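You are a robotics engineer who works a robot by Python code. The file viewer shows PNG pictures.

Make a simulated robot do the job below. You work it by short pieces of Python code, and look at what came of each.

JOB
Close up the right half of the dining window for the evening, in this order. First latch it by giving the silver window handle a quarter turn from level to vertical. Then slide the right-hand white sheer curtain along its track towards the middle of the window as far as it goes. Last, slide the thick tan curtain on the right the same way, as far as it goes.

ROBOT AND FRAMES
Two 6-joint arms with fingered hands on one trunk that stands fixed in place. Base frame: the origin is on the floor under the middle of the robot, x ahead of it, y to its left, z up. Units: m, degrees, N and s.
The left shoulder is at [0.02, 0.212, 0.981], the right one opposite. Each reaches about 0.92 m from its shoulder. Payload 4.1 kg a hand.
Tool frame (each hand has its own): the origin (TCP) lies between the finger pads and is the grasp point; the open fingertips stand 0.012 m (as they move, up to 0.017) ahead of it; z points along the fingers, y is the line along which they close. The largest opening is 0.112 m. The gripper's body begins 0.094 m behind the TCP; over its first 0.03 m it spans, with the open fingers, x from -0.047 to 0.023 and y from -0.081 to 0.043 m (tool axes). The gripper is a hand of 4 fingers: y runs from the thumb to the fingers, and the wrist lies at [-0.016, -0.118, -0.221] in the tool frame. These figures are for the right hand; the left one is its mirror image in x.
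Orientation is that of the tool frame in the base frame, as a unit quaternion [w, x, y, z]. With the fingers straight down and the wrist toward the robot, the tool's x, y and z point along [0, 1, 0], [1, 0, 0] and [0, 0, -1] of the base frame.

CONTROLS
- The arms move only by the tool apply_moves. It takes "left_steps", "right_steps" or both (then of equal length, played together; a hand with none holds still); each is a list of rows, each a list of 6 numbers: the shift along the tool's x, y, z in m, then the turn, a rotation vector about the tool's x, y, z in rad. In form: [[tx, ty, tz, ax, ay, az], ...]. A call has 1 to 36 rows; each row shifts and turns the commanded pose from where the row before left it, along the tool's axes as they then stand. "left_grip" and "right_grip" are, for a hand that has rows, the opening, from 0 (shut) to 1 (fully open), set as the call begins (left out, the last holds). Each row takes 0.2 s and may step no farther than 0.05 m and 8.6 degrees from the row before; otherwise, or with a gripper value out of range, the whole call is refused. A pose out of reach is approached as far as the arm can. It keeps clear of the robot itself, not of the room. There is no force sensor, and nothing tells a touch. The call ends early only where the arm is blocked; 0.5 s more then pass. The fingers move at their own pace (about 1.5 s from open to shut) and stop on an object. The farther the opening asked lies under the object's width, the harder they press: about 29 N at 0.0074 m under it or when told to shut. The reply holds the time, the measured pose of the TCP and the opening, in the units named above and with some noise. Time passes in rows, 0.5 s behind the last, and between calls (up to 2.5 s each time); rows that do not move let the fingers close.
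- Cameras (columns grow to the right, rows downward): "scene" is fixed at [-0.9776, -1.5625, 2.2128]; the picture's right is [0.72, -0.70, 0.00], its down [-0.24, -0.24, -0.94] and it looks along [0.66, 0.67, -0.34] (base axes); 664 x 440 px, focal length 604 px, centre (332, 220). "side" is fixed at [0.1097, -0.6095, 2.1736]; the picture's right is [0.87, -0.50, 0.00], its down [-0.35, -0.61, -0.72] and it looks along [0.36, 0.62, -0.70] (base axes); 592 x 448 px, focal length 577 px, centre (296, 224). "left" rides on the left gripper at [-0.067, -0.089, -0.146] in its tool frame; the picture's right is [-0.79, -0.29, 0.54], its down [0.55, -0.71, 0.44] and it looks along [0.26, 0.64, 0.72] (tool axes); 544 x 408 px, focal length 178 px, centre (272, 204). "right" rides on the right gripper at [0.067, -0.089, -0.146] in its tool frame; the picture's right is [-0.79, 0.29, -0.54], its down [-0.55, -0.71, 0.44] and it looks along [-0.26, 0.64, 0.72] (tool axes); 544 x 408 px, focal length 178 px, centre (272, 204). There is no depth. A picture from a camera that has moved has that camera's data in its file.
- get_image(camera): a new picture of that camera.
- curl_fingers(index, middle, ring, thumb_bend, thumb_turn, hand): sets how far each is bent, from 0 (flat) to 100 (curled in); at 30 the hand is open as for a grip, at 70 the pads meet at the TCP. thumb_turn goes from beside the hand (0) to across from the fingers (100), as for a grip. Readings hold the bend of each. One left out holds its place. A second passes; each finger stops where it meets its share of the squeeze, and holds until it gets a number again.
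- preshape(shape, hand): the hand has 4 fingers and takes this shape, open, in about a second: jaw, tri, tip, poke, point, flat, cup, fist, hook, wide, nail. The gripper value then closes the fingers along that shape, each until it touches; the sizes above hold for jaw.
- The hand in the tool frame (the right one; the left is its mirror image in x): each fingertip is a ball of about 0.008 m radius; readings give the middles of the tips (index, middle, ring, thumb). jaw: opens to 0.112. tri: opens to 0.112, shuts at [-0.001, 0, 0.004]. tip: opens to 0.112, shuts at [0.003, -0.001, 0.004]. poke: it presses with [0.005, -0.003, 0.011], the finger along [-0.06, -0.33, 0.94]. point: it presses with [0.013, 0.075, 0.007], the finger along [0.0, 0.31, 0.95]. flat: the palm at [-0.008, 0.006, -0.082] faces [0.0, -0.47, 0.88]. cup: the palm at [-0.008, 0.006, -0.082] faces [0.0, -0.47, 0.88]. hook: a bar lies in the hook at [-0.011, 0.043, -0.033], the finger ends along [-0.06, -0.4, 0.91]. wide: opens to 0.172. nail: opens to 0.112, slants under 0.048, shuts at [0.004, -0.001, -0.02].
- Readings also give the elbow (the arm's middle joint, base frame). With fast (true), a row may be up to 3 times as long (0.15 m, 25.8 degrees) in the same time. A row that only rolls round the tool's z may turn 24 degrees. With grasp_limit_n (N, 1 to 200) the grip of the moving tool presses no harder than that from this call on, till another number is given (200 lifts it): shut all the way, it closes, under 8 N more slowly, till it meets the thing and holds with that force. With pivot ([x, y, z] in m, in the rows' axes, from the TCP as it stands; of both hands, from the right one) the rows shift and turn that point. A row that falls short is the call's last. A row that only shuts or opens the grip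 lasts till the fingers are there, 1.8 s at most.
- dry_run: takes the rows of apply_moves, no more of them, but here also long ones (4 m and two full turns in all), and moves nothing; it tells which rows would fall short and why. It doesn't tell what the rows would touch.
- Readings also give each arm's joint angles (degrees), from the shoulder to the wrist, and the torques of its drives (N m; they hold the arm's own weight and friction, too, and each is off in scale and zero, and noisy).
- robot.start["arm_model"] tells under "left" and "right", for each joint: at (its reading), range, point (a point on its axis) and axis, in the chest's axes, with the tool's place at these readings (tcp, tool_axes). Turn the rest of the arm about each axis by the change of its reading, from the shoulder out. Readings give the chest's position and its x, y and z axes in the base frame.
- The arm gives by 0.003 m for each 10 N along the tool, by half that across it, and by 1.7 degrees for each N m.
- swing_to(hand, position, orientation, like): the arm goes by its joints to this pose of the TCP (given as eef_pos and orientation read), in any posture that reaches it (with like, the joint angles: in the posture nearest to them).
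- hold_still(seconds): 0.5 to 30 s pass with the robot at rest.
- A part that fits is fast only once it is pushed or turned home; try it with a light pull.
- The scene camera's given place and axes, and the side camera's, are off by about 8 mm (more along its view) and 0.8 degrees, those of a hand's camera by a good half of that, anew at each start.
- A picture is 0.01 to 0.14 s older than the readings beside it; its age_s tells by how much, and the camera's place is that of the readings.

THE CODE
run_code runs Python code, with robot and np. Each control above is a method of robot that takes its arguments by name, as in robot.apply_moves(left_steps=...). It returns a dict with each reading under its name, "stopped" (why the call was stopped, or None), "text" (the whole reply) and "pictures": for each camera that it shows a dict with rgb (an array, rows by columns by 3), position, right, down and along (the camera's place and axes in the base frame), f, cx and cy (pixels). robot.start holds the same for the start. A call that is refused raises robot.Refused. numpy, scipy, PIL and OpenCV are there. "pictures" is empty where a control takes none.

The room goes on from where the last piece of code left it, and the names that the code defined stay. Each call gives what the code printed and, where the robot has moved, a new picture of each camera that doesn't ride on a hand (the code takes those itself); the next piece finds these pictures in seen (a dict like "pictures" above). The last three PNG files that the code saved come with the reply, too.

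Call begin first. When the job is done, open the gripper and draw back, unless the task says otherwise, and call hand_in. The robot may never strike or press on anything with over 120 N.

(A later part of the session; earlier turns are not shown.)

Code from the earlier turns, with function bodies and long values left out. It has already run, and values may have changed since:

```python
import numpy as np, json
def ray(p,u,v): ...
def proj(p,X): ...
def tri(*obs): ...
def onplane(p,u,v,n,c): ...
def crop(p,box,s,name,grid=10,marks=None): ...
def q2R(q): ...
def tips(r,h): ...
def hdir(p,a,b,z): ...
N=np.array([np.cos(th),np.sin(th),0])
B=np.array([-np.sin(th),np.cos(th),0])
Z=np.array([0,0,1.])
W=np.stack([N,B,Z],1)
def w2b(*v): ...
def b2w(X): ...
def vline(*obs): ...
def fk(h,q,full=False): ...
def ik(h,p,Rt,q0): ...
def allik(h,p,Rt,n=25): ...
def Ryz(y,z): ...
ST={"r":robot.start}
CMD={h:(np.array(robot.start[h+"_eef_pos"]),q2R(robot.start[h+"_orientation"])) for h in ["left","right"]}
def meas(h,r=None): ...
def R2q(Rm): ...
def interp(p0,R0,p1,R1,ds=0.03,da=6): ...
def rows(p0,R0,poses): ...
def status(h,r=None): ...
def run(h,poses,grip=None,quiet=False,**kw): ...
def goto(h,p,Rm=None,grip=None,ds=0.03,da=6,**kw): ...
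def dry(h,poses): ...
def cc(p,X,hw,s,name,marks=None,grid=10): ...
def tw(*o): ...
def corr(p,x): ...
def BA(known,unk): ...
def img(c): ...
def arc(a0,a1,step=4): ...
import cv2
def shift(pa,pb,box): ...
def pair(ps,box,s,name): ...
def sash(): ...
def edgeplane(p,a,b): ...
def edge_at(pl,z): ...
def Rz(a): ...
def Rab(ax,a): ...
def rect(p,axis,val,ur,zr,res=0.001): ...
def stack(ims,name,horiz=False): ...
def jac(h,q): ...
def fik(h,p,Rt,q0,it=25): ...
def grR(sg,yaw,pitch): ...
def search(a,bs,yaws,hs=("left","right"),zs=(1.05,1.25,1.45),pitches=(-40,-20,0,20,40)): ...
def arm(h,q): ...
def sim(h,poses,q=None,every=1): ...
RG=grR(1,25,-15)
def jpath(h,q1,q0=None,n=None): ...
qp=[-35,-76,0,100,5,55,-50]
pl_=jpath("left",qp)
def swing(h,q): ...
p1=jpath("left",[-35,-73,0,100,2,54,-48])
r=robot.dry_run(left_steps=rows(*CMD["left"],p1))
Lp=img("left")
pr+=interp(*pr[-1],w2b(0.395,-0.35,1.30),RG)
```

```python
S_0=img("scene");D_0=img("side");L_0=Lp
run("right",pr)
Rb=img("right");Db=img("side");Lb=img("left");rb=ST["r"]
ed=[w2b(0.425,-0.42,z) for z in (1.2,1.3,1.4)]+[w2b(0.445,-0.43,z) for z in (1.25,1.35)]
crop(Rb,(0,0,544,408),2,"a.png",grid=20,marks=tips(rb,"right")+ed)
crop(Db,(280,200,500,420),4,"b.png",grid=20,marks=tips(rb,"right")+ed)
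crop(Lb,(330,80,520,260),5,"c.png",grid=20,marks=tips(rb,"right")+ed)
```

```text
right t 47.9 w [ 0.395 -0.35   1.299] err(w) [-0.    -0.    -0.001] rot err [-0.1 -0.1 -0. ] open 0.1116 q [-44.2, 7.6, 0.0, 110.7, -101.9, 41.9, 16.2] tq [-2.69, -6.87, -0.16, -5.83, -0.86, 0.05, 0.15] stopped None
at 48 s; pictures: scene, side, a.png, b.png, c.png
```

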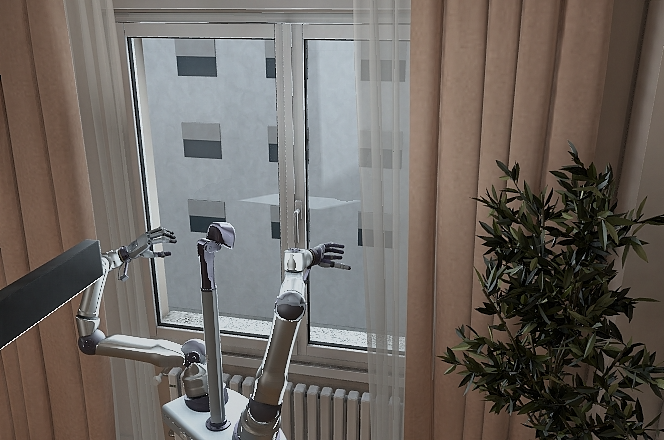

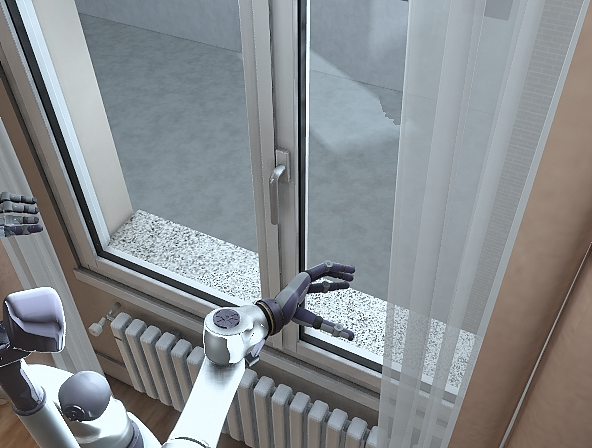

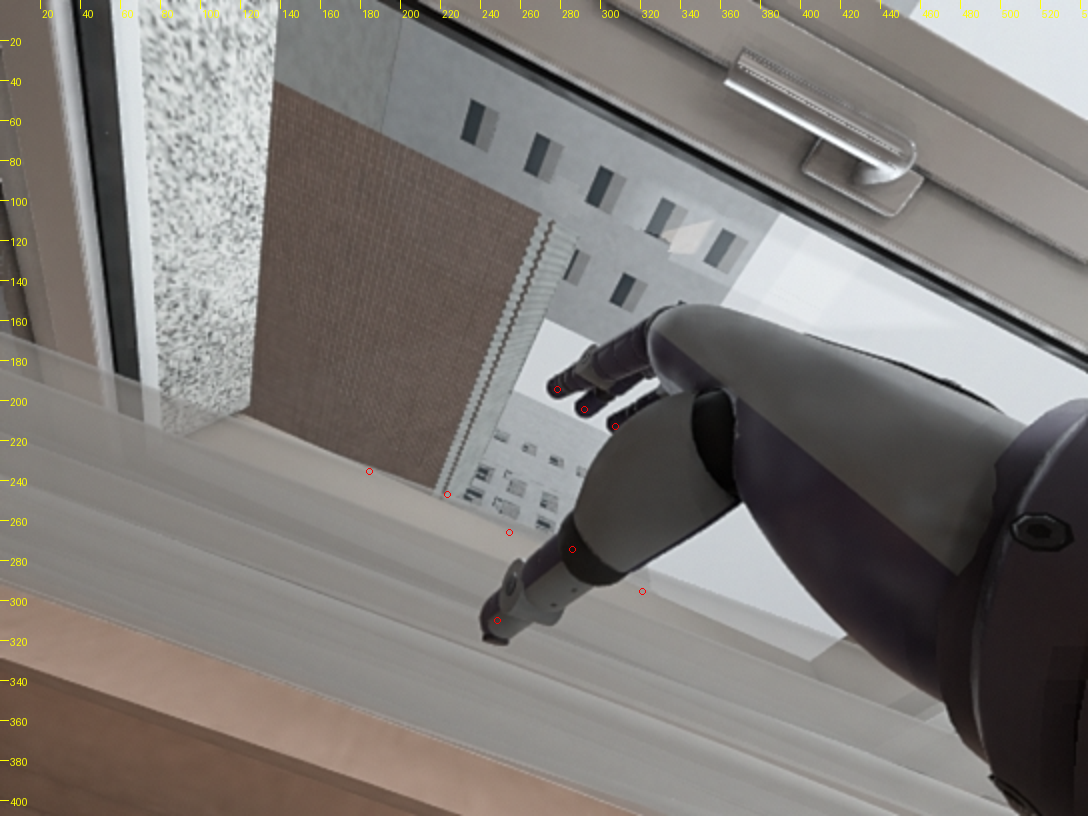

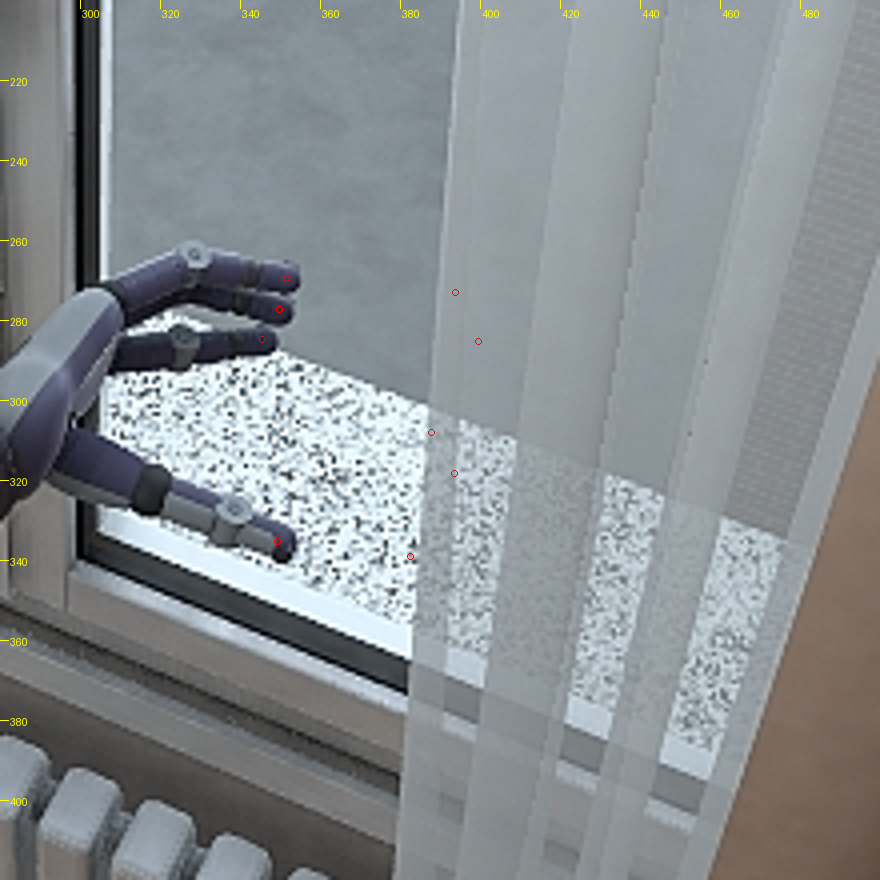

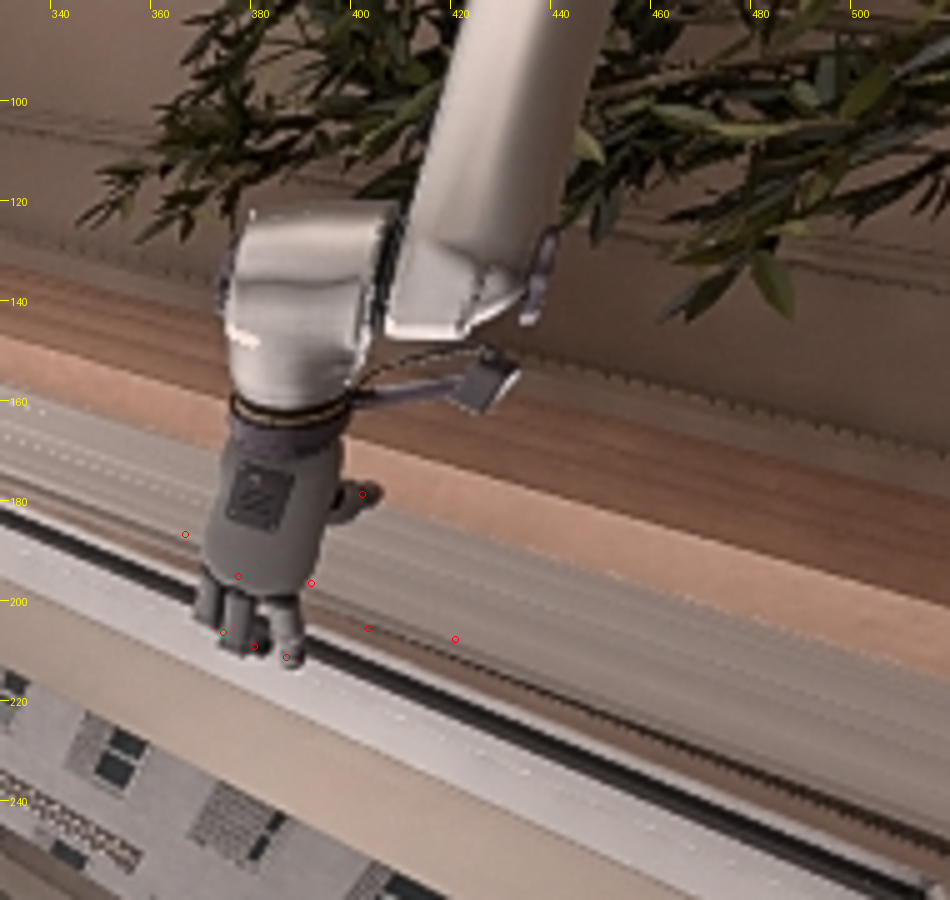

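```python
RG=grR(1,15,-10)
p1=interp(*CMD["right"],w2b(0.42,-0.37,1.24),RG)
p2=interp(*p1[-1],w2b(0.426,-0.47,1.24),RG,0.015)
p3=interp(*p2[-1],w2b(0.426,-0.02,1.24),RG,0.05)
q=sim("right",p1+p2,every=3);sim("right",p3,q,every=2)
run("right",p1)
def cur():
    s=img("scene");return s
run("right",p2[:4]);d_=img("side");print(shift(D_0,d_,(380,20,560,120)))
run("right",p2[4:]);d_=img("side");print(shift(D_0,d_,(380,20,560,120)))
Rb=img("right");Db=img("side");Lb=img("left");rb=ST["r"]
crop(Rb,(120,100,420,400),3,"a.png",grid=20,marks=tips(rb,"right"))
crop(Db,(280,220,500,440),4,"b.png",grid=20,marks=tips(rb,"right"))
crop(Lb,(350,110,500,260),6,"c.png",grid=20,marks=tips(rb,"right"))
```

```text
0 [ 0.403 -0.357  1.28 ] [ -43.   10.    0.  113. -108.   45.   23.] 0.0 sv 0.077 elb [-0.072 -0.278  1.343] wr [ 0.215 -0.204  1.347]
3 [ 0.421 -0.384  1.24 ] [ -38.   16.    0.  115. -119.   53.   34.] 0.0 sv 0.09 elb [-0.033 -0.281  1.337] wr [ 0.251 -0.207  1.295]
6 [ 0.423 -0.427  1.24 ] [ -32.   15.    0.  113. -123.   47.   35.] 0.0 sv 0.083 elb [-0.037 -0.295  1.333] wr [ 0.254 -0.25   1.295]
9 [ 0.426 -0.47   1.24 ] [ -25.   15.    0.  110. -127.   41.   35.] 0.0 sv 0.075 elb [-0.038 -0.309  1.329] wr [ 0.256 -0.293  1.295]
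0 [ 0.426 -0.42   1.24 ] [ -33.   16.    0.  113. -122.   48.   34.] 0.0 sv 0.084 elb [-0.034 -0.293  1.333] wr [ 0.256 -0.243  1.295]
2 [ 0.426 -0.32   1.24 ] [ -47.   19.    0.  114. -112.   60.   34.] 0.0 sv 0.099 elb [-0.016 -0.254  1.339] wr [ 0.256 -0.143  1.295]
4 [ 0.426 -0.22   1.24 ] [ -60.   26.    0.  110. -103.   69.   33.] 0.0 sv 0.109 elb [ 0.007 -0.2    1.339] wr [ 0.256 -0.043  1.295]
6 [ 0.426 -0.12   1.24 ] [-71.  35.   0. 100. -95.  77.  31.] 0.0 sv 0.109 elb [ 0.03  -0.134  1.327] wr [0.256 0.057 1.295]
8 [ 0.426 -0.02   1.24 ] [-80.  46.   0.  84. -88.  83.  25.] 0.0001 sv 0.094 elb [ 0.05  -0.057  1.298] wr [0.256 0.157 1.295]
right t 49.0 w [ 0.419 -0.369  1.239] err(w) [-0.001  0.001 -0.001] rot err [ 0.  -0.6  0.1] open 0.1116 q [-40.0, 16.3, 0.0, 115.6, -118.2, 54.5, 35.0] tq [-3.42, -9.42, -0.22, -6.03, -0.68, 0.63, 0.07] stopped None
right t 50.2 w [ 0.425 -0.427  1.239] err(w) [ 0.001 -0.    -0.001] rot err [-0.1 -0.5  0.1] open 0.1116 q [-31.4, 15.2, 0.0, 113.3, -124.1, 47.1, 35.6] tq [-3.9, -10.05, -0.12, -5.79, -0.61, 0.68, 0.16] stopped None
[0.012 0.085]
right t 51.2 w [ 0.425 -0.47   1.239] err(w) [-0.001  0.    -0.001] rot err [ 0.1 -0.5  0.2] open 0.1116 q [-25.1, 15.0, 0.0, 110.5, -128.4, 41.2, 36.3] tq [-4.11, -10.85, -0.25, -6.02, -0.49, 0.65, 0.16] stopped None
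[0.006 0.071]
at 51 s; pictures: scene, side, a.png, b.png, c.png
```

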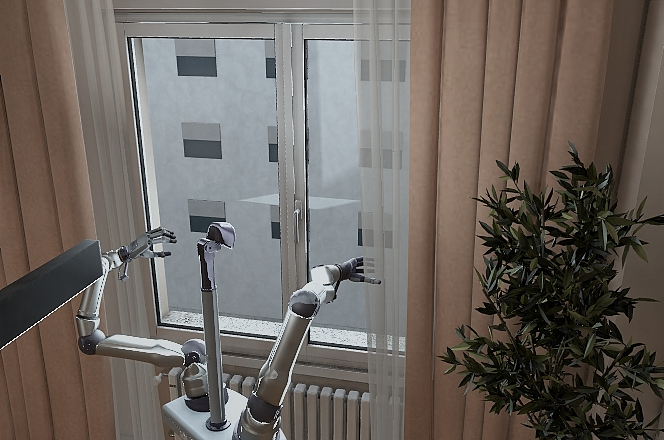

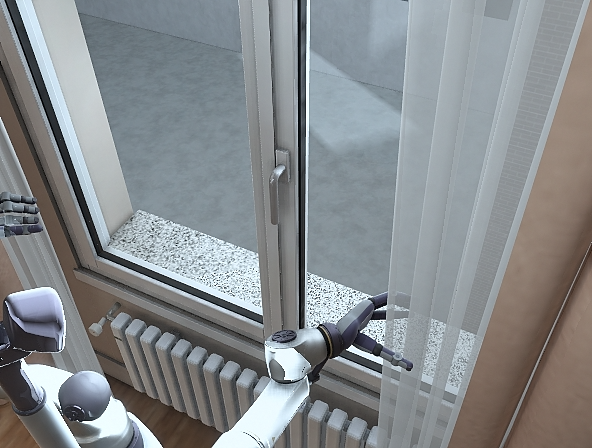

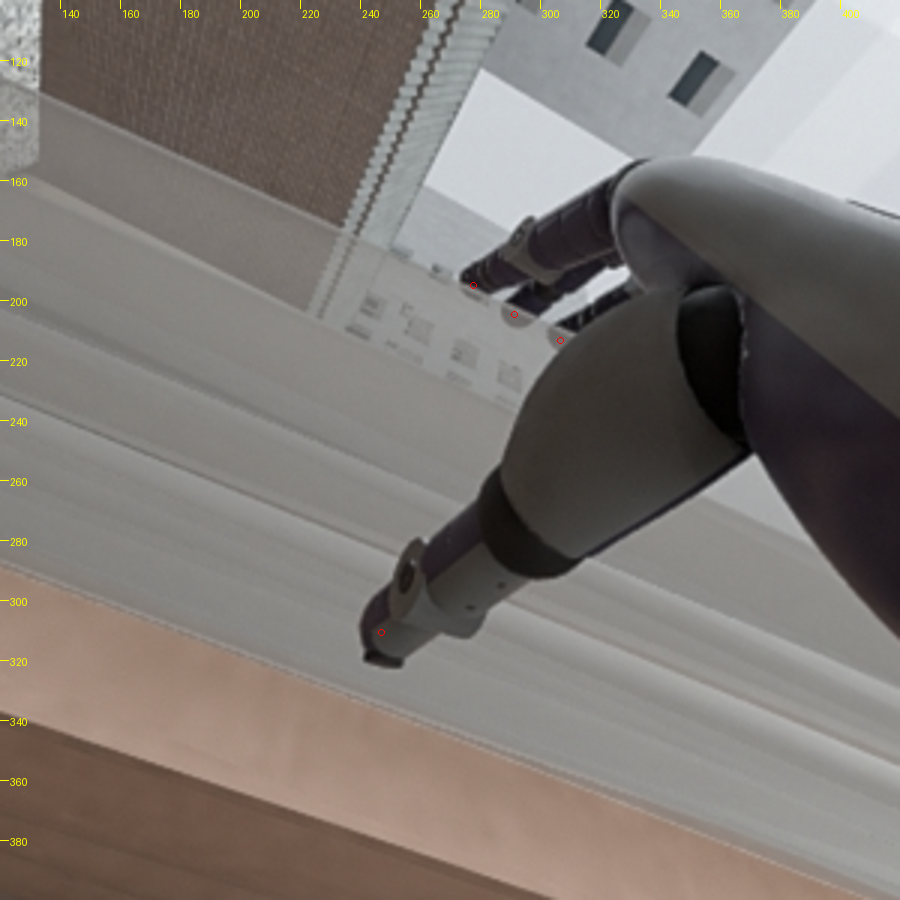

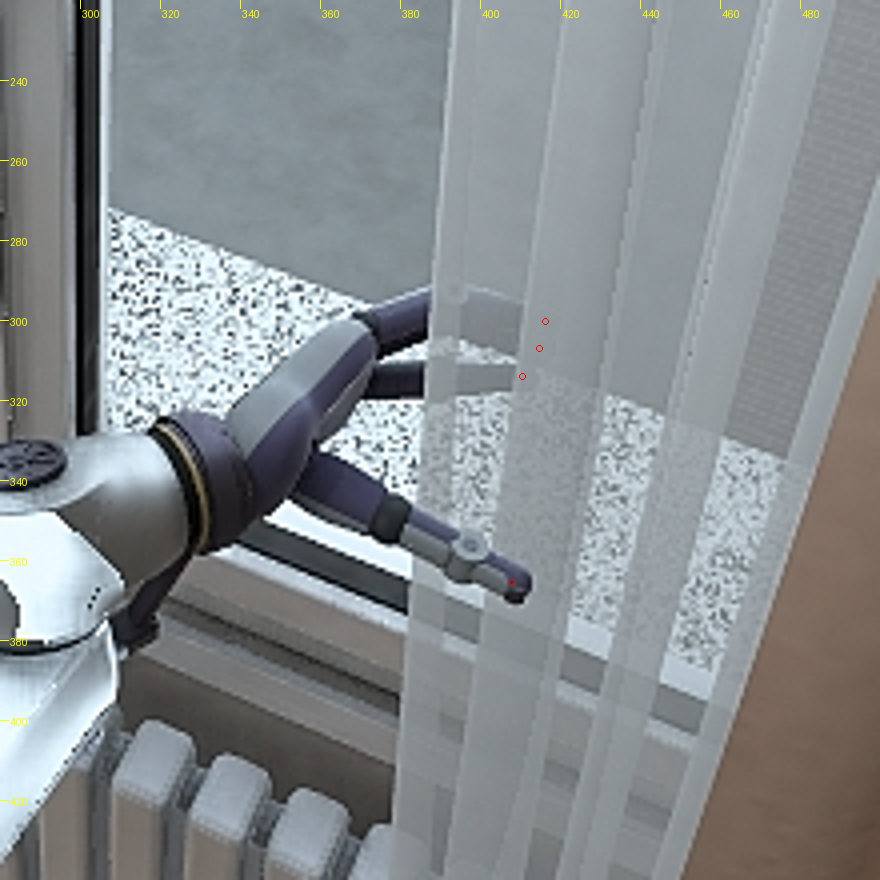

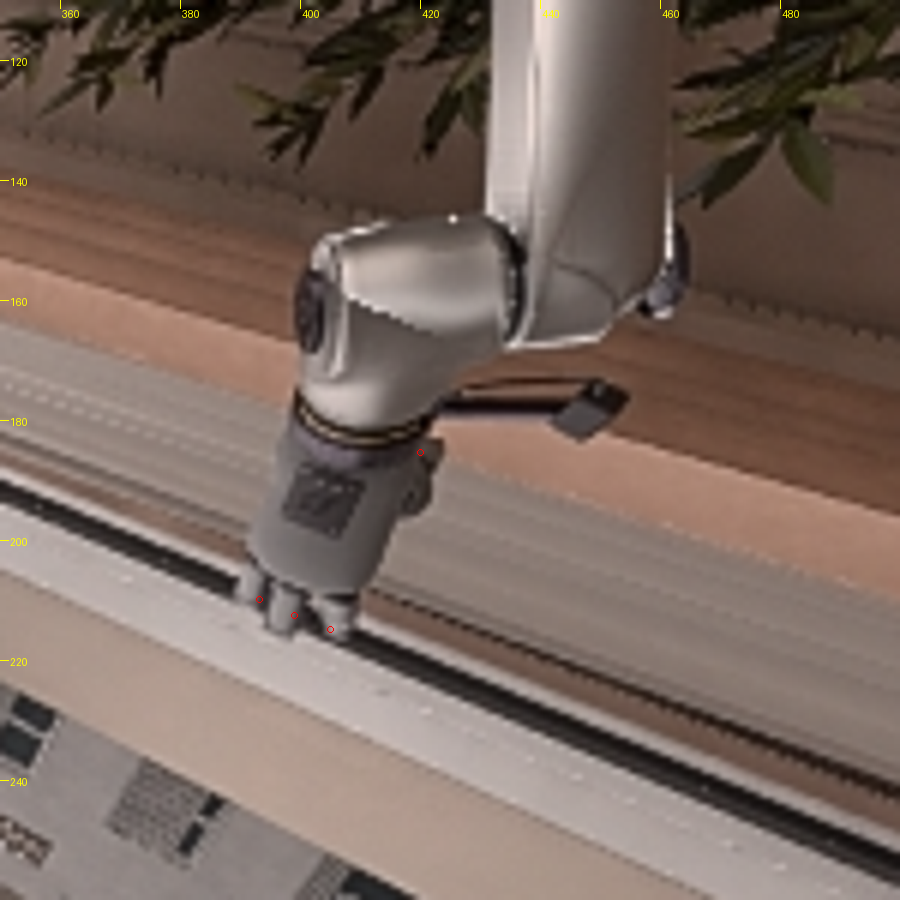

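```python
def tipsw(h):return [b2w(t) for t in tips(ST["r"],h)]
run("right",[CMD["right"]],grip=0.0,grasp_limit_n=15)
run("right",[CMD["right"]]*2)
print(tipsw("right"),ST["r"]["right_bend"])
Rb=img("right");Db=img("side");Lb=img("left");rb=ST["r"]
print(shift(D_0,Db,(380,20,560,120)))
crop(Rb,(120,100,420,400),3,"a.png",grid=20,marks=tips(rb,"right"))
crop(Db,(280,220,500,440),4,"b.png",grid=20,marks=tips(rb,"right"))
```

```text
right t 54.5 w [ 0.425 -0.469  1.24 ] err(w) [-0.001  0.001 -0.001] rot err [-0.1 -0.5  0.1] open 0.0433 q [-25.2, 15.0, 0.0, 110.5, -128.4, 41.3, 36.3] tq [-4.07, -10.44, -0.23, -6.24, -0.34, 0.88, 0.06] stopped None
right t 55.0 w [ 0.425 -0.47   1.239] err(w) [-0.001  0.    -0.001] rot err [ 0.  -0.3 -0.1] open 0.043 q [-25.2, 15.1, 0.0, 110.5, -128.2, 41.4, 36.2] tq [-4.35, -10.25, -0.24, -6.06, -0.33, 0.86, 0.08] stopped None
[array([ 0.452, -0.465,  1.231]), array([ 0.453, -0.468,  1.25 ]), array([ 0.454, -0.467,  1.27 ]), array([ 0.393, -0.48 ,  1.239])] [56.0, 56.0, 56.0, 55.0, 100.0]
[-0.018 -0.005]
at 55 s; pictures: scene, side, a.png, b.png
```

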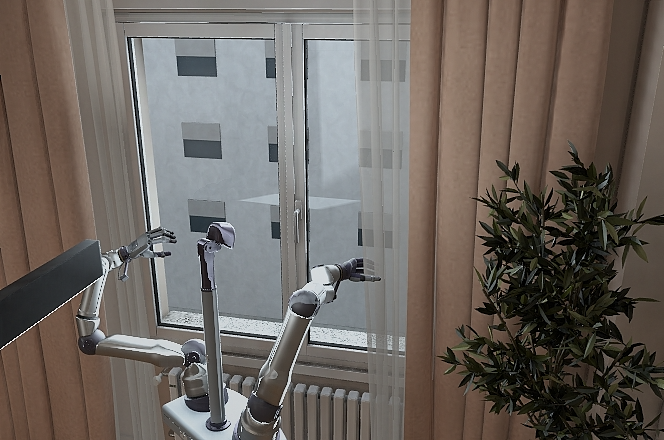

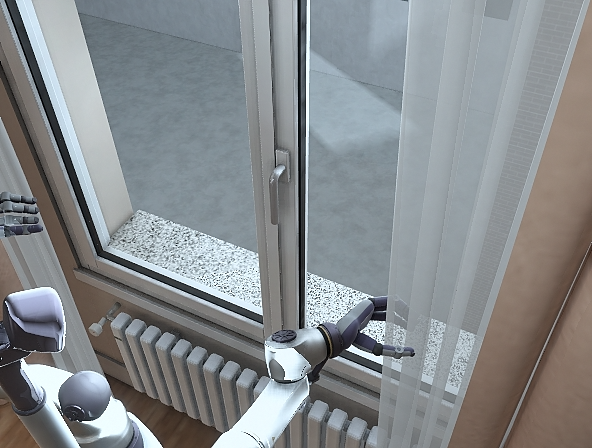

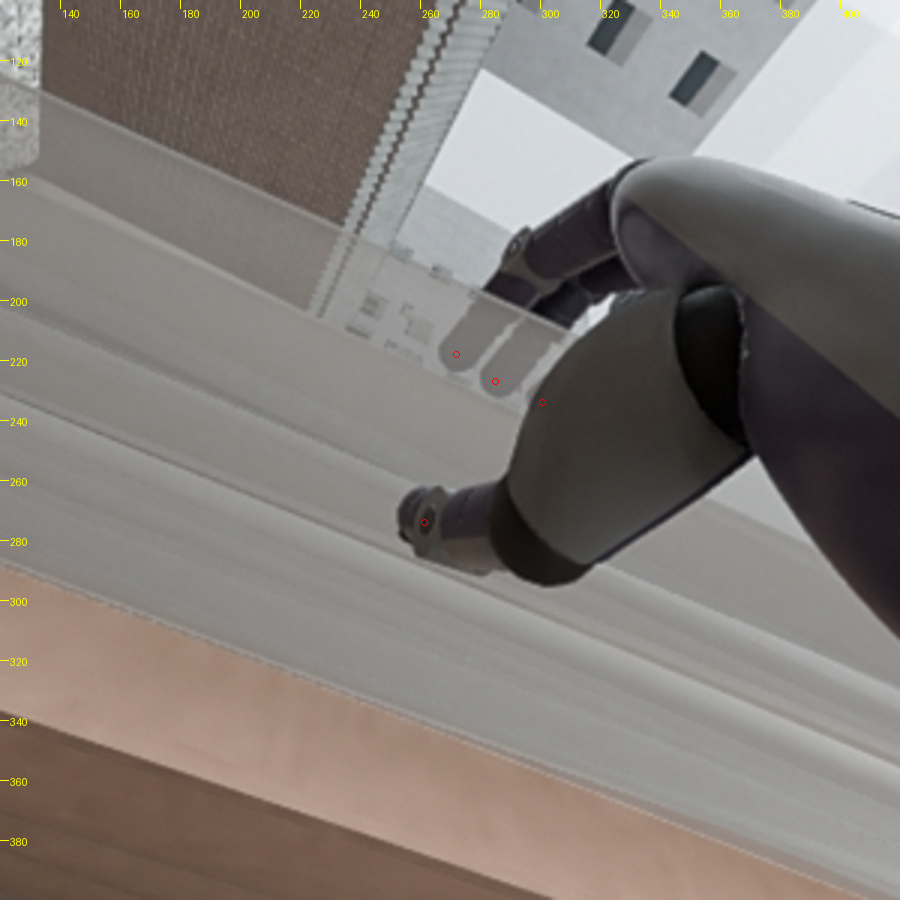

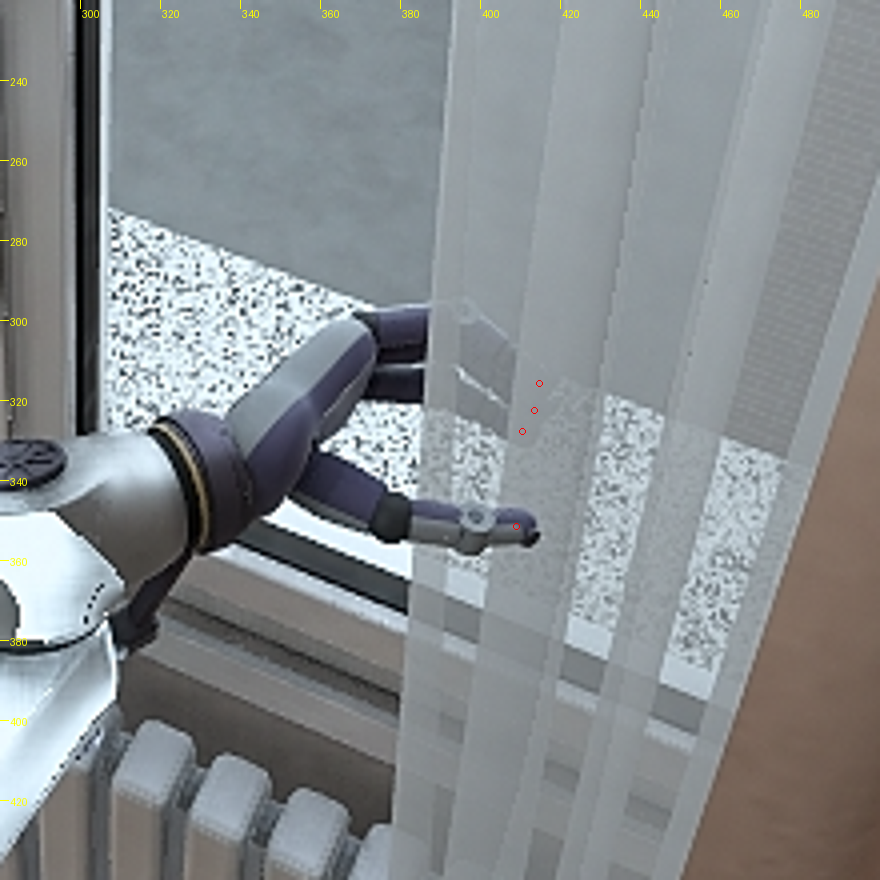

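```python
def pull(db,ds=0.01,h="right"):
    return goto(h,CMD[h][0]+B*db,ds=ds)
pull(0.015);pull(0.025)
print(tipsw("right"))
Db=img("side");Sb=img("scene");Rb=img("right")
stack([rect(p,"a",0.43,(0.0,-0.75),(1.52,1.62),0.0007) for p in (D_0,Db,S_0,Sb)],"a.png")
crop(Rb,(120,100,420,400),3,"b.png",grid=20)
```

```text
right t 55.7 w [ 0.424 -0.457  1.24 ] err(w) [-0.002 -0.002 -0.   ] rot err [ 0.  -0.5 -0.1] open 0.0424 q [-27.2, 15.2, 0.0, 111.4, -127.0, 43.5, 36.1] tq [-5.11, -9.29, -0.2, -4.67, -0.24, 0.44, 0.16] stopped None
right t 56.8 w [ 0.426 -0.431  1.24 ] err(w) [-0.    -0.001 -0.   ] rot err [-0.2 -0.1 -0.3] open 0.0427 q [-31.2, 15.6, 0.0, 112.5, -123.4, 47.1, 34.6] tq [-5.77, -9.8, -0.18, -5.16, -0.68, 0.27, 0.16] stopped None
[array([ 0.453, -0.426,  1.231]), array([ 0.454, -0.429,  1.25 ]), array([ 0.454, -0.428,  1.27 ]), array([ 0.394, -0.443,  1.239])]
at 57 s; pictures: scene, side, a.png, b.png
```

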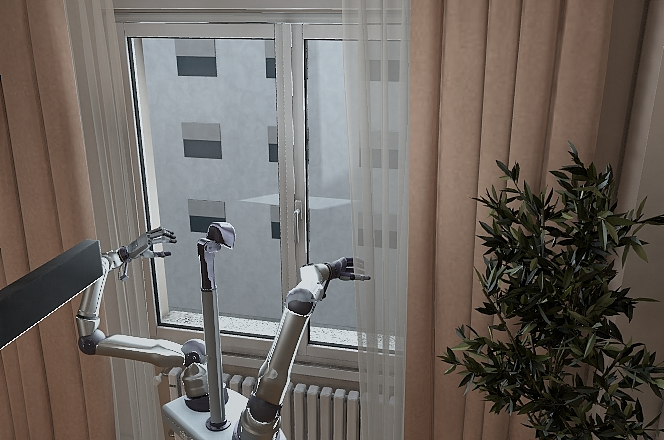

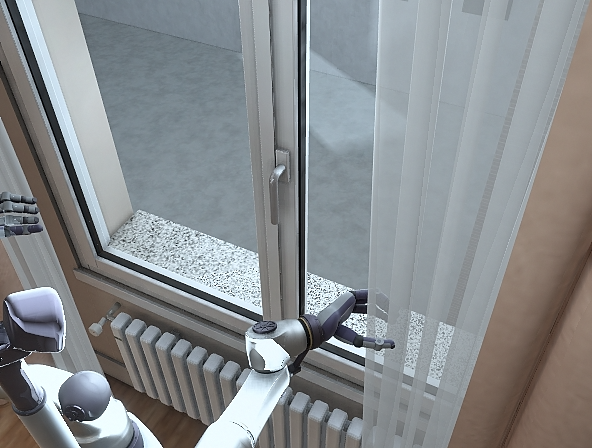

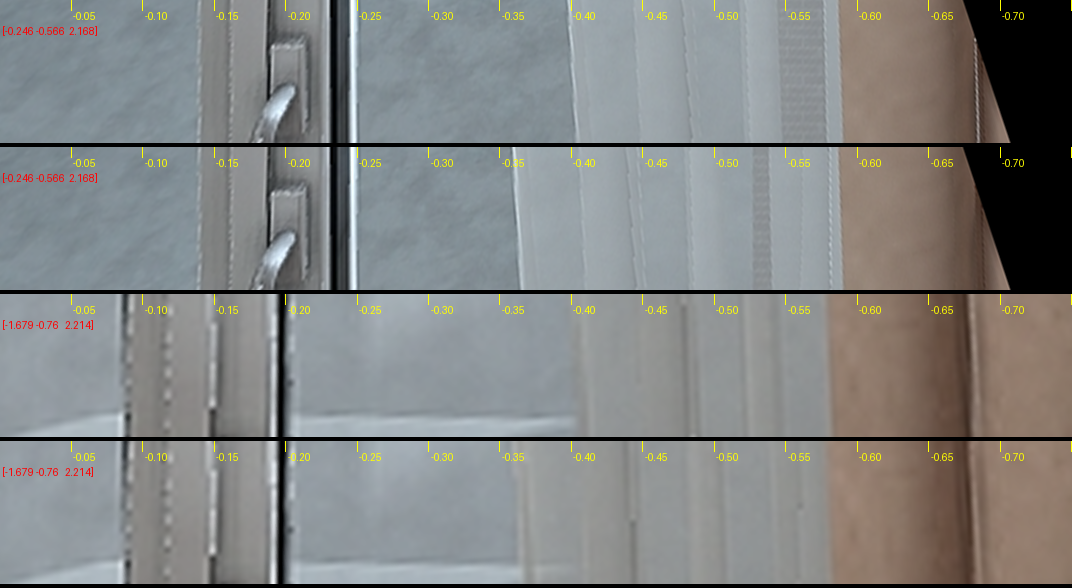

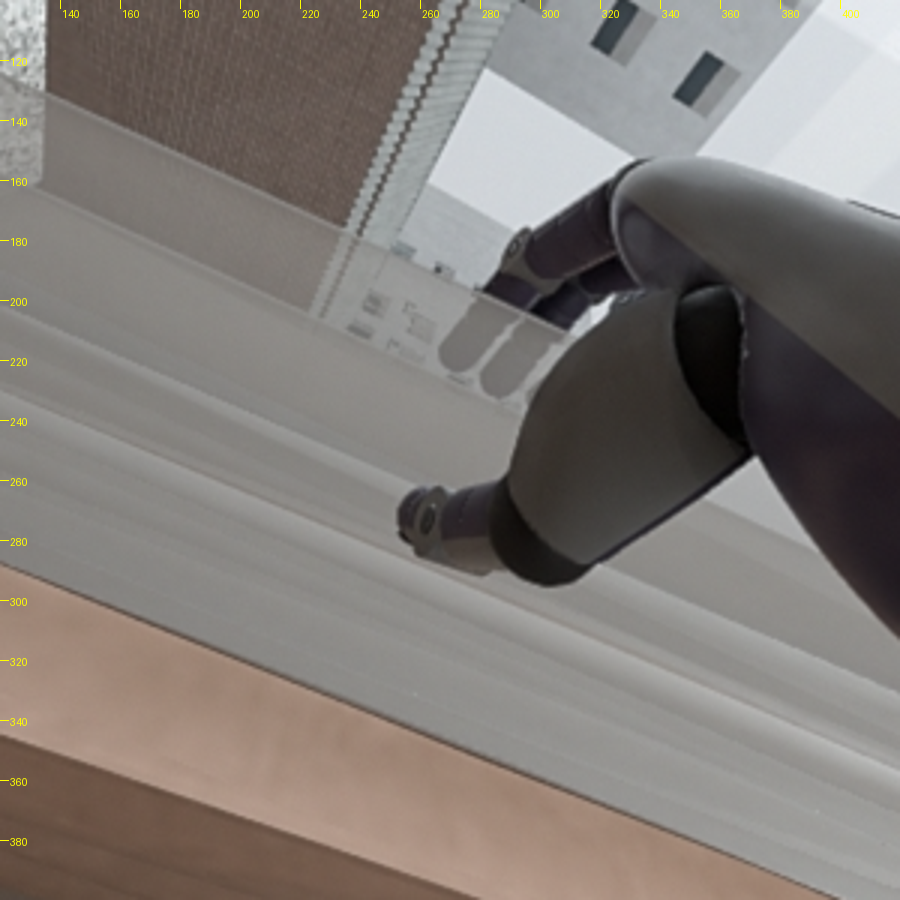

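```python
def prof(p,a,b0,b1,z0,z1,slant=0.0,res=0.001):
    bs=np.arange(b0,b1,res);zs=np.linspace(z0,z1,60);U,ZZ=np.meshgrid(bs,zs);U=U+slant*(ZZ-z0)
    d=np.stack([np.full_like(U,a),U,ZZ],-1)@W.T-p["position"];z=d@p["along"]
    mx=p["cx"]+p["f"]*(d@p["right"])/z-.5;my=p["cy"]+p["f"]*(d@p["down"])/z-.5
    im=cv2.remap(np.ascontiguousarray(p["rgb"]).astype(np.float32),mx.astype(np.float32),my.astype(np.float32),cv2.INTER_LINEAR)
    return bs,im
from scipy.ndimage import gaussian_filter1d as gf
def sheer_edge(d,guess):
    bs,im=prof(d,0.435,guess-0.04,guess+0.025,1.58,1.70,0.068);_,im0=prof(D_0,0.435,guess-0.04,guess+0.025,1.58,1.70,0.068)
    df=np.abs(im-im0).mean(2).mean(0);g=-gf(df,1.5,order=1);return round(bs[g.argmax()],3)
def force(h,tau0,q=None):
    pass
log=[]
def step(db,ds=0.01):
    r=run("right",interp(*CMD["right"],CMD["right"][0]+B*db,CMD["right"][1],ds),quiet=True)
    p,Rm=meas("right");e=b2w(p-CMD["right"][0]);w=b2w(p)
    return r,w,e
for i in range(10):
    r,w,e=step(0.02);d=img("side")
    ed=sheer_edge(d,w[1]+0.068)
    print(w,e,"open",r["right_gripper_width"],"edge",ed,"rel",round(ed-w[1],3),"tq",r["right_joint torques"],r["right_bend"],r["stopped"])
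    if r["stopped"] or np.abs(e).max()>0.004 or ed-w[1]<0.060:break
Rb=img("right");crop(Rb,(120,100,420,400),3,"b.png",grid=20)
```

```text
[ 0.426 -0.412  1.24 ] [ 0.    -0.002 -0.   ] open 0.0427 edge -0.34 rel 0.072 tq [-5.62, -8.9, -0.19, -5.28, -0.77, 0.14, 0.12] [56.0, 56.0, 56.0, 55.0, 100.0] None
[ 0.426 -0.39   1.24 ] [-0.  0.  0.] open 0.0427 edge -0.318 rel 0.072 tq [-5.5, -9.24, -0.2, -5.17, -0.79, 0.18, 0.14] [56.0, 56.0, 56.0, 55.0, 100.0] None
[ 0.426 -0.371  1.238] [-0.    -0.001 -0.002] open 0.0419 edge -0.298 rel 0.073 tq [-5.02, -8.18, -0.16, -4.53, -0.43, 0.21, 0.22] [56.0, 56.0, 56.0, 55.0, 100.0] None
[ 0.425 -0.351  1.24 ] [-0.001 -0.001 -0.   ] open 0.042 edge -0.278 rel 0.073 tq [-5.32, -8.36, -0.22, -5.34, -0.82, 0.07, 0.12] [56.0, 56.0, 56.0, 55.0, 100.0] None
[ 0.427 -0.331  1.24 ] [ 0.001 -0.001  0.   ] open 0.0419 edge -0.257 rel 0.074 tq [-4.93, -9.23, -0.25, -5.35, -0.69, 0.5, 0.11] [56.0, 56.0, 56.0, 55.0, 100.0] None
[ 0.427 -0.313  1.24 ] [ 0.001 -0.003 -0.   ] open 0.0419 edge -0.239 rel 0.074 tq [-5.32, -8.87, -0.14, -5.27, -0.77, 0.36, 0.14] [56.0, 56.0, 56.0, 55.0, 100.0] None
[ 0.426 -0.291  1.24 ] [ 0.    -0.002 -0.   ] open 0.042 edge -0.231 rel 0.06 tq [-5.01, -9.05, -0.18, -5.67, -1.04, 0.17, 0.15] [56.0, 56.0, 56.0, 55.0, 100.0] None
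[ 0.426 -0.271  1.239] [-0.    -0.001 -0.001] open 0.0419 edge -0.198 rel 0.073 tq [-4.76, -9.68, -0.31, -5.02, -0.68, 0.53, 0.15] [56.0, 56.0, 56.0, 55.0, 100.0] None
[ 0.427 -0.25   1.24 ] [ 0.001 -0.     0.   ] open 0.0419 edge -0.177 rel 0.073 tq [-4.54, -9.29, -0.11, -4.61, -0.4, 0.43, 0.2] [56.0, 56.0, 56.0, 55.0, 100.0] None
[ 0.426 -0.232  1.239] [ 0.    -0.002 -0.001] open 0.0419 edge -0.157 rel 0.075 tq [-4.39, -9.08, -0.11, -4.24, -0.24, 0.3, 0.26] [56.0, 56.0, 56.0, 55.0, 100.0] None
at 64 s; pictures: scene, side, b.png
```

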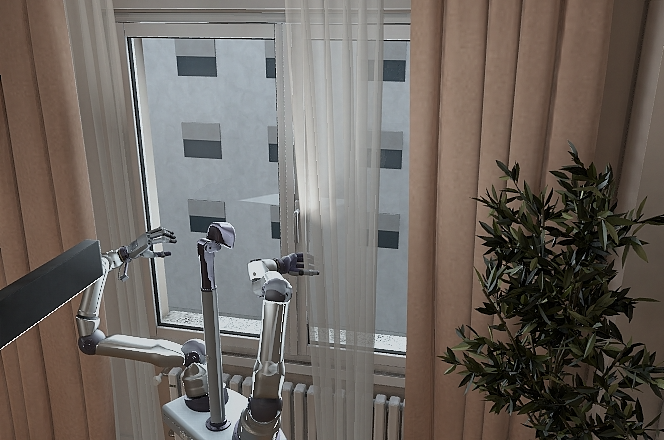

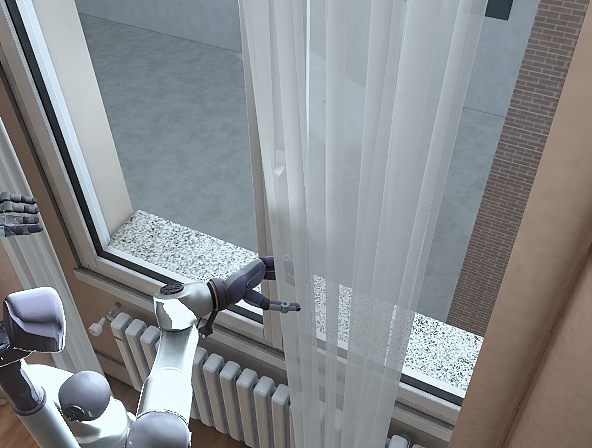

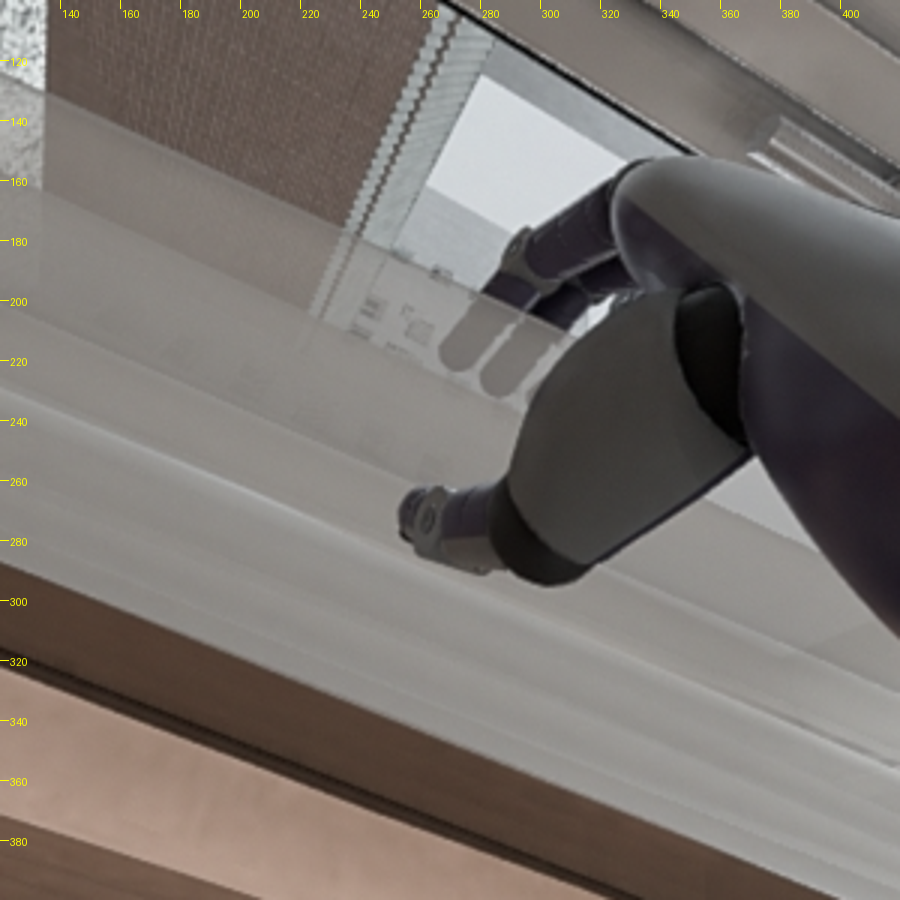

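```python
for i in range(10):
    r,w,e=step(0.015,0.008);d=img("side")
    ed=sheer_edge(d,w[1]+0.068)
    print(w,e,"open",r["right_gripper_width"],"edge",ed,"rel",round(ed-w[1],3),"tq",r["right_joint torques"],r["right_bend"],r["stopped"])
    if r["stopped"] or np.abs(e).max()>0.004 or ed-w[1]<0.064:break
Rb=img("right");crop(Rb,(120,100,420,400),3,"b.png",grid=20)
```

```text
[ 0.426 -0.215  1.239] [-0.    -0.    -0.001] open 0.0419 edge -0.142 rel 0.073 tq [-4.4, -9.73, -0.13, -4.31, -0.29, 0.54, 0.22] [56.0, 56.0, 56.0, 55.0, 100.0] None
[ 0.426 -0.2    1.239] [-0.     0.    -0.001] open 0.0419 edge -0.128 rel 0.072 tq [-4.74, -10.81, -0.22, -4.77, -0.61, 0.83, 0.15] [56.0, 56.0, 56.0, 55.0, 100.0] None
[ 0.425 -0.186  1.239] [-0.001 -0.002 -0.001] open 0.0419 edge -0.113 rel 0.074 tq [-4.54, -9.75, -0.19, -4.22, -0.21, 0.25, 0.25] [56.0, 56.0, 56.0, 55.0, 100.0] None
[ 0.426 -0.173  1.24 ] [ 0.    -0.003  0.   ] open 0.0419 edge -0.099 rel 0.074 tq [-4.51, -10.11, -0.23, -4.41, -0.47, 0.1, 0.22] [56.0, 56.0, 56.0, 55.0, 100.0] None
[ 0.426 -0.157  1.239] [ 0.    -0.002 -0.001] open 0.0422 edge -0.082 rel 0.075 tq [-4.65, -11.03, -0.13, -4.45, -0.27, 0.62, 0.2] [56.0, 56.0, 56.0, 55.0, 100.0] None
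[ 0.426 -0.141  1.238] [ 0.    -0.001 -0.002] open 0.0422 edge -0.069 rel 0.072 tq [-3.95, -10.38, -0.15, -3.71, 0.2, 0.44, 0.3] [56.0, 56.0, 56.0, 55.0, 100.0] None
[ 0.427 -0.126  1.238] [ 0.001 -0.001 -0.002] open 0.0422 edge -0.053 rel 0.073 tq [-4.65, -10.91, -0.12, -3.91, 0.05, 0.35, 0.26] [56.0, 56.0, 56.0, 55.0, 100.0] None
[ 0.427 -0.112  1.24 ] [ 0.001 -0.002 -0.   ] open 0.0422 edge -0.038 rel 0.074 tq [-4.17, -10.72, -0.19, -3.56, 0.36, 0.39, 0.31] [56.0, 56.0, 56.0, 55.0, 100.0] None
[ 0.427 -0.097  1.239] [ 0.002 -0.002 -0.001] open 0.0422 edge -0.022 rel 0.075 tq [-4.64, -11.64, -0.26, -4.2, -0.05, 0.48, 0.26] [56.0, 56.0, 56.0, 55.0, 100.0] None
[ 0.427 -0.082  1.239] [ 0.001 -0.002 -0.001] open 0.0419 edge -0.007 rel 0.074 tq [-4.31, -11.81, -0.07, -3.7, 0.32, 0.51, 0.31] [56.0, 56.0, 56.0, 55.0, 100.0] None
at 72 s; pictures: scene, side, b.png
```

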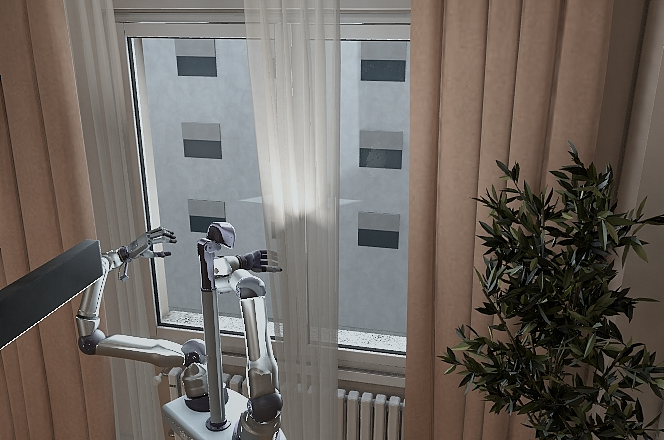

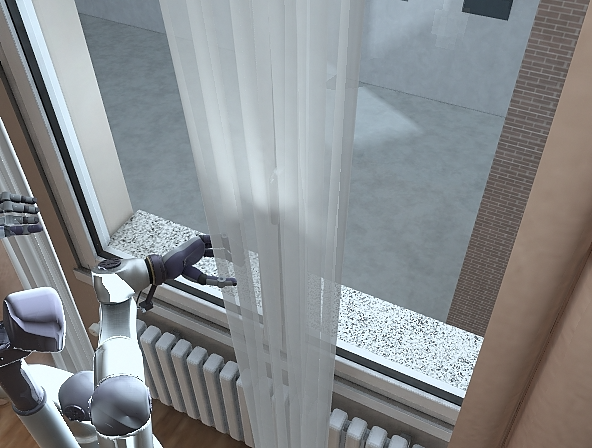

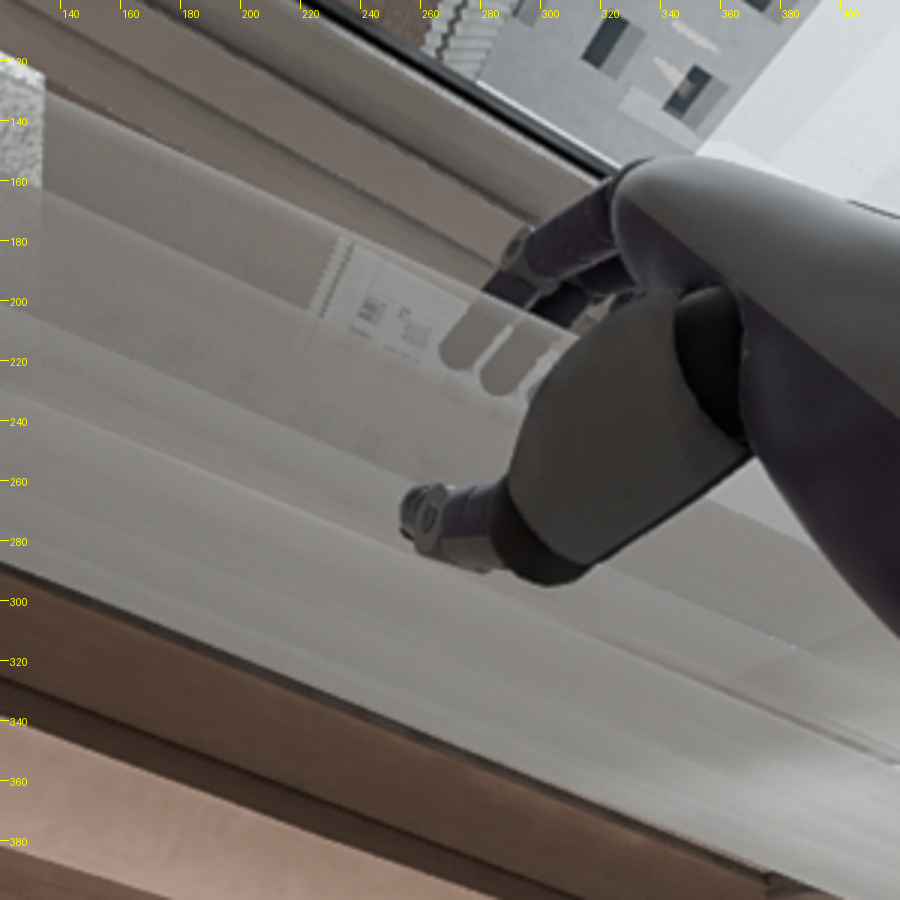

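```python
p3=interp(*CMD["right"],CMD["right"][0]+B*0.24,CMD["right"][1],0.0201)
sim("right",p3);dry("right",p3)
Lb=img("left");crop(Lb,(0,0,544,408),2,"a.png",grid=20)
```

```text
0 [ 0.426 -0.06   1.24 ] [-76.  41.   0.  91. -90.  81.  28.] 0.0 sv 0.102 elb [ 0.042 -0.089  1.312] wr [0.256 0.117 1.295]
1 [ 0.426 -0.04   1.24 ] [-78.  44.   0.  88. -89.  82.  27.] 0.0 sv 0.099 elb [ 0.046 -0.073  1.306] wr [0.256 0.137 1.295]
2 [ 0.426 -0.02   1.24 ] [-80.  46.   0.  84. -88.  83.  25.] 0.0 sv 0.094 elb [ 0.05  -0.057  1.298] wr [0.256 0.157 1.295]
3 [ 0.426 -0.     1.24 ] [-81.  49.   0.  79. -87.  84.  24.] 0.0 sv 0.089 elb [ 0.054 -0.041  1.288] wr [0.256 0.177 1.295]
4 [0.426 0.02  1.24 ] [-82.  52.   0.  74. -86.  85.  22.] 0.0 sv 0.083 elb [ 0.058 -0.024  1.278] wr [0.256 0.197 1.295]
5 [0.426 0.04  1.24 ] [-84.  55.   0.  69. -85.  87.  19.] 0.0 sv 0.075 elb [ 0.062 -0.007  1.265] wr [0.256 0.217 1.295]
6 [0.426 0.06  1.24 ] [-85.  59.   0.  62. -84.  88.  16.] 0.0 sv 0.065 elb [0.067 0.011 1.249] wr [0.256 0.237 1.295]
7 [0.426 0.08  1.24 ] [-86.  63.   0.  54. -83.  90.  13.] 0.0001 sv 0.051 elb [0.073 0.032 1.229] wr [0.256 0.257 1.295]
8 [0.426 0.1   1.24 ] [-87.  69.   0.  42. -83.  91.   7.] 0.0 sv 0.03 elb [0.082 0.056 1.199] wr [0.256 0.277 1.295]
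9 [0.426 0.12  1.24 ] [-88.  74.   0.  33. -83.  93.   2.] 0.0075 sv 0.013 elb [0.098 0.089 1.136] wr [0.252 0.291 1.291]
10 [0.426 0.14  1.24 ] [-89.  91.   0.   2. -84.  95. -18.] 0.023 sv 0.009 elb [0.084 0.081 1.164] wr [0.244 0.3   1.286]
11 [0.426 0.16  1.24 ] [-90.  73.   0.  37. -82.  94.   7.] 0.05 sv 0.042 elb [0.098 0.112 1.085] wr [0.231 0.301 1.273]
right hand would fall short: row 8, 9, 10, 11, 12 (row 8: the arm would meet the robot's body; short by 0.019 m and 0.0 degrees; no clear posture reaches the last pose from here)
right fingertips at the last pose, as now bent (base frame): [[0.287, 0.387, 1.227], [0.289, 0.385, 1.246], [0.288, 0.386, 1.267], [0.247, 0.342, 1.236]]
at 72 s; pictures: scene, side, a.png
```

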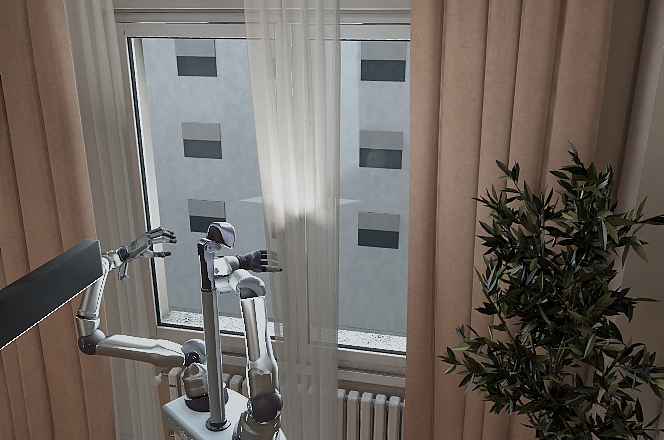

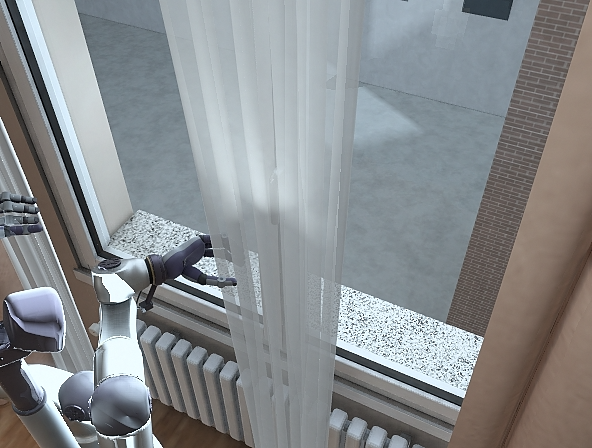

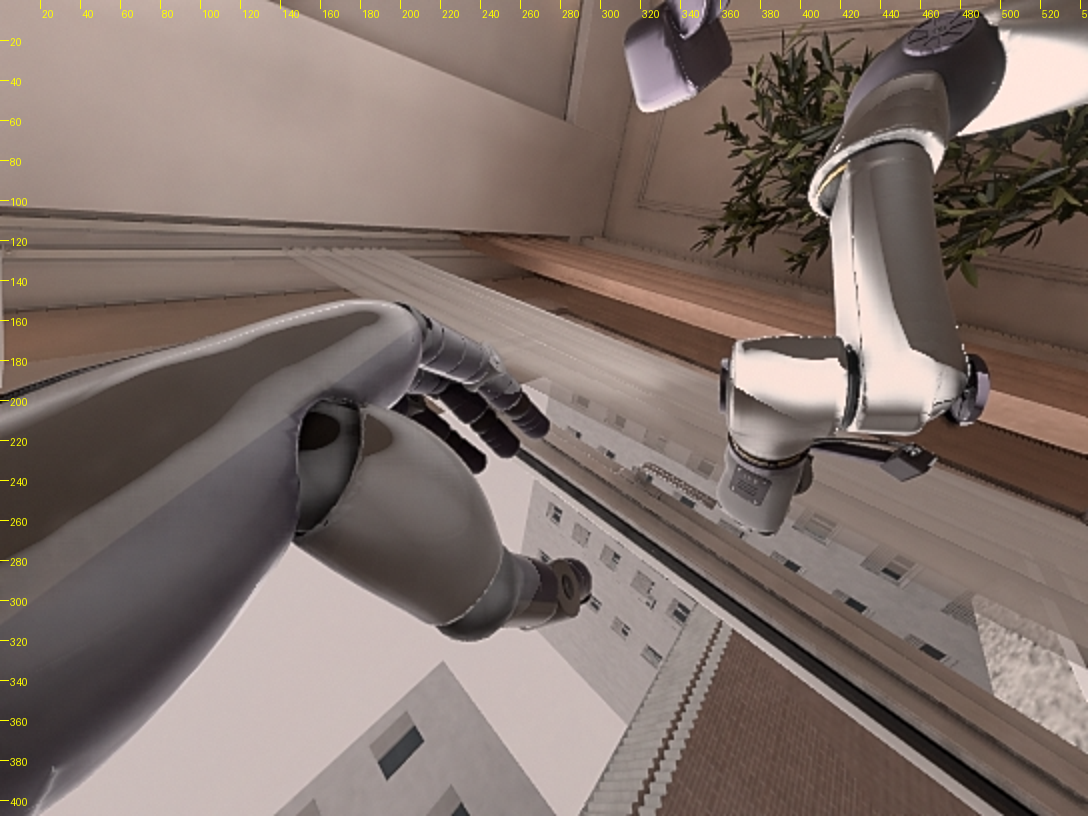

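```python
for i in range(5):
    r,w,e=step(0.015,0.008);d=img("side")
    ed=sheer_edge(d,w[1]+0.068)
    print(w,e,"open",r["right_gripper_width"],"edge",ed,"rel",round(ed-w[1],3),"tq",r["right_joint torques"],r["right_bend"],r["stopped"])
    if r["stopped"] or np.abs(e).max()>0.004 or ed-w[1]<0.064:break
Rb=img("right");crop(Rb,(120,100,420,400),3,"b.png",grid=20)
```

```text
[ 0.427 -0.069  1.239] [ 0.001 -0.004 -0.001] open 0.0412 edge 0.004 rel 0.073 tq [-5.66, -12.86, -0.18, -4.05, -0.59, -0.31, 0.39] [55.0, 55.0, 56.0, 55.0, 100.0] None
at 73 s; pictures: scene, side, b.png
```

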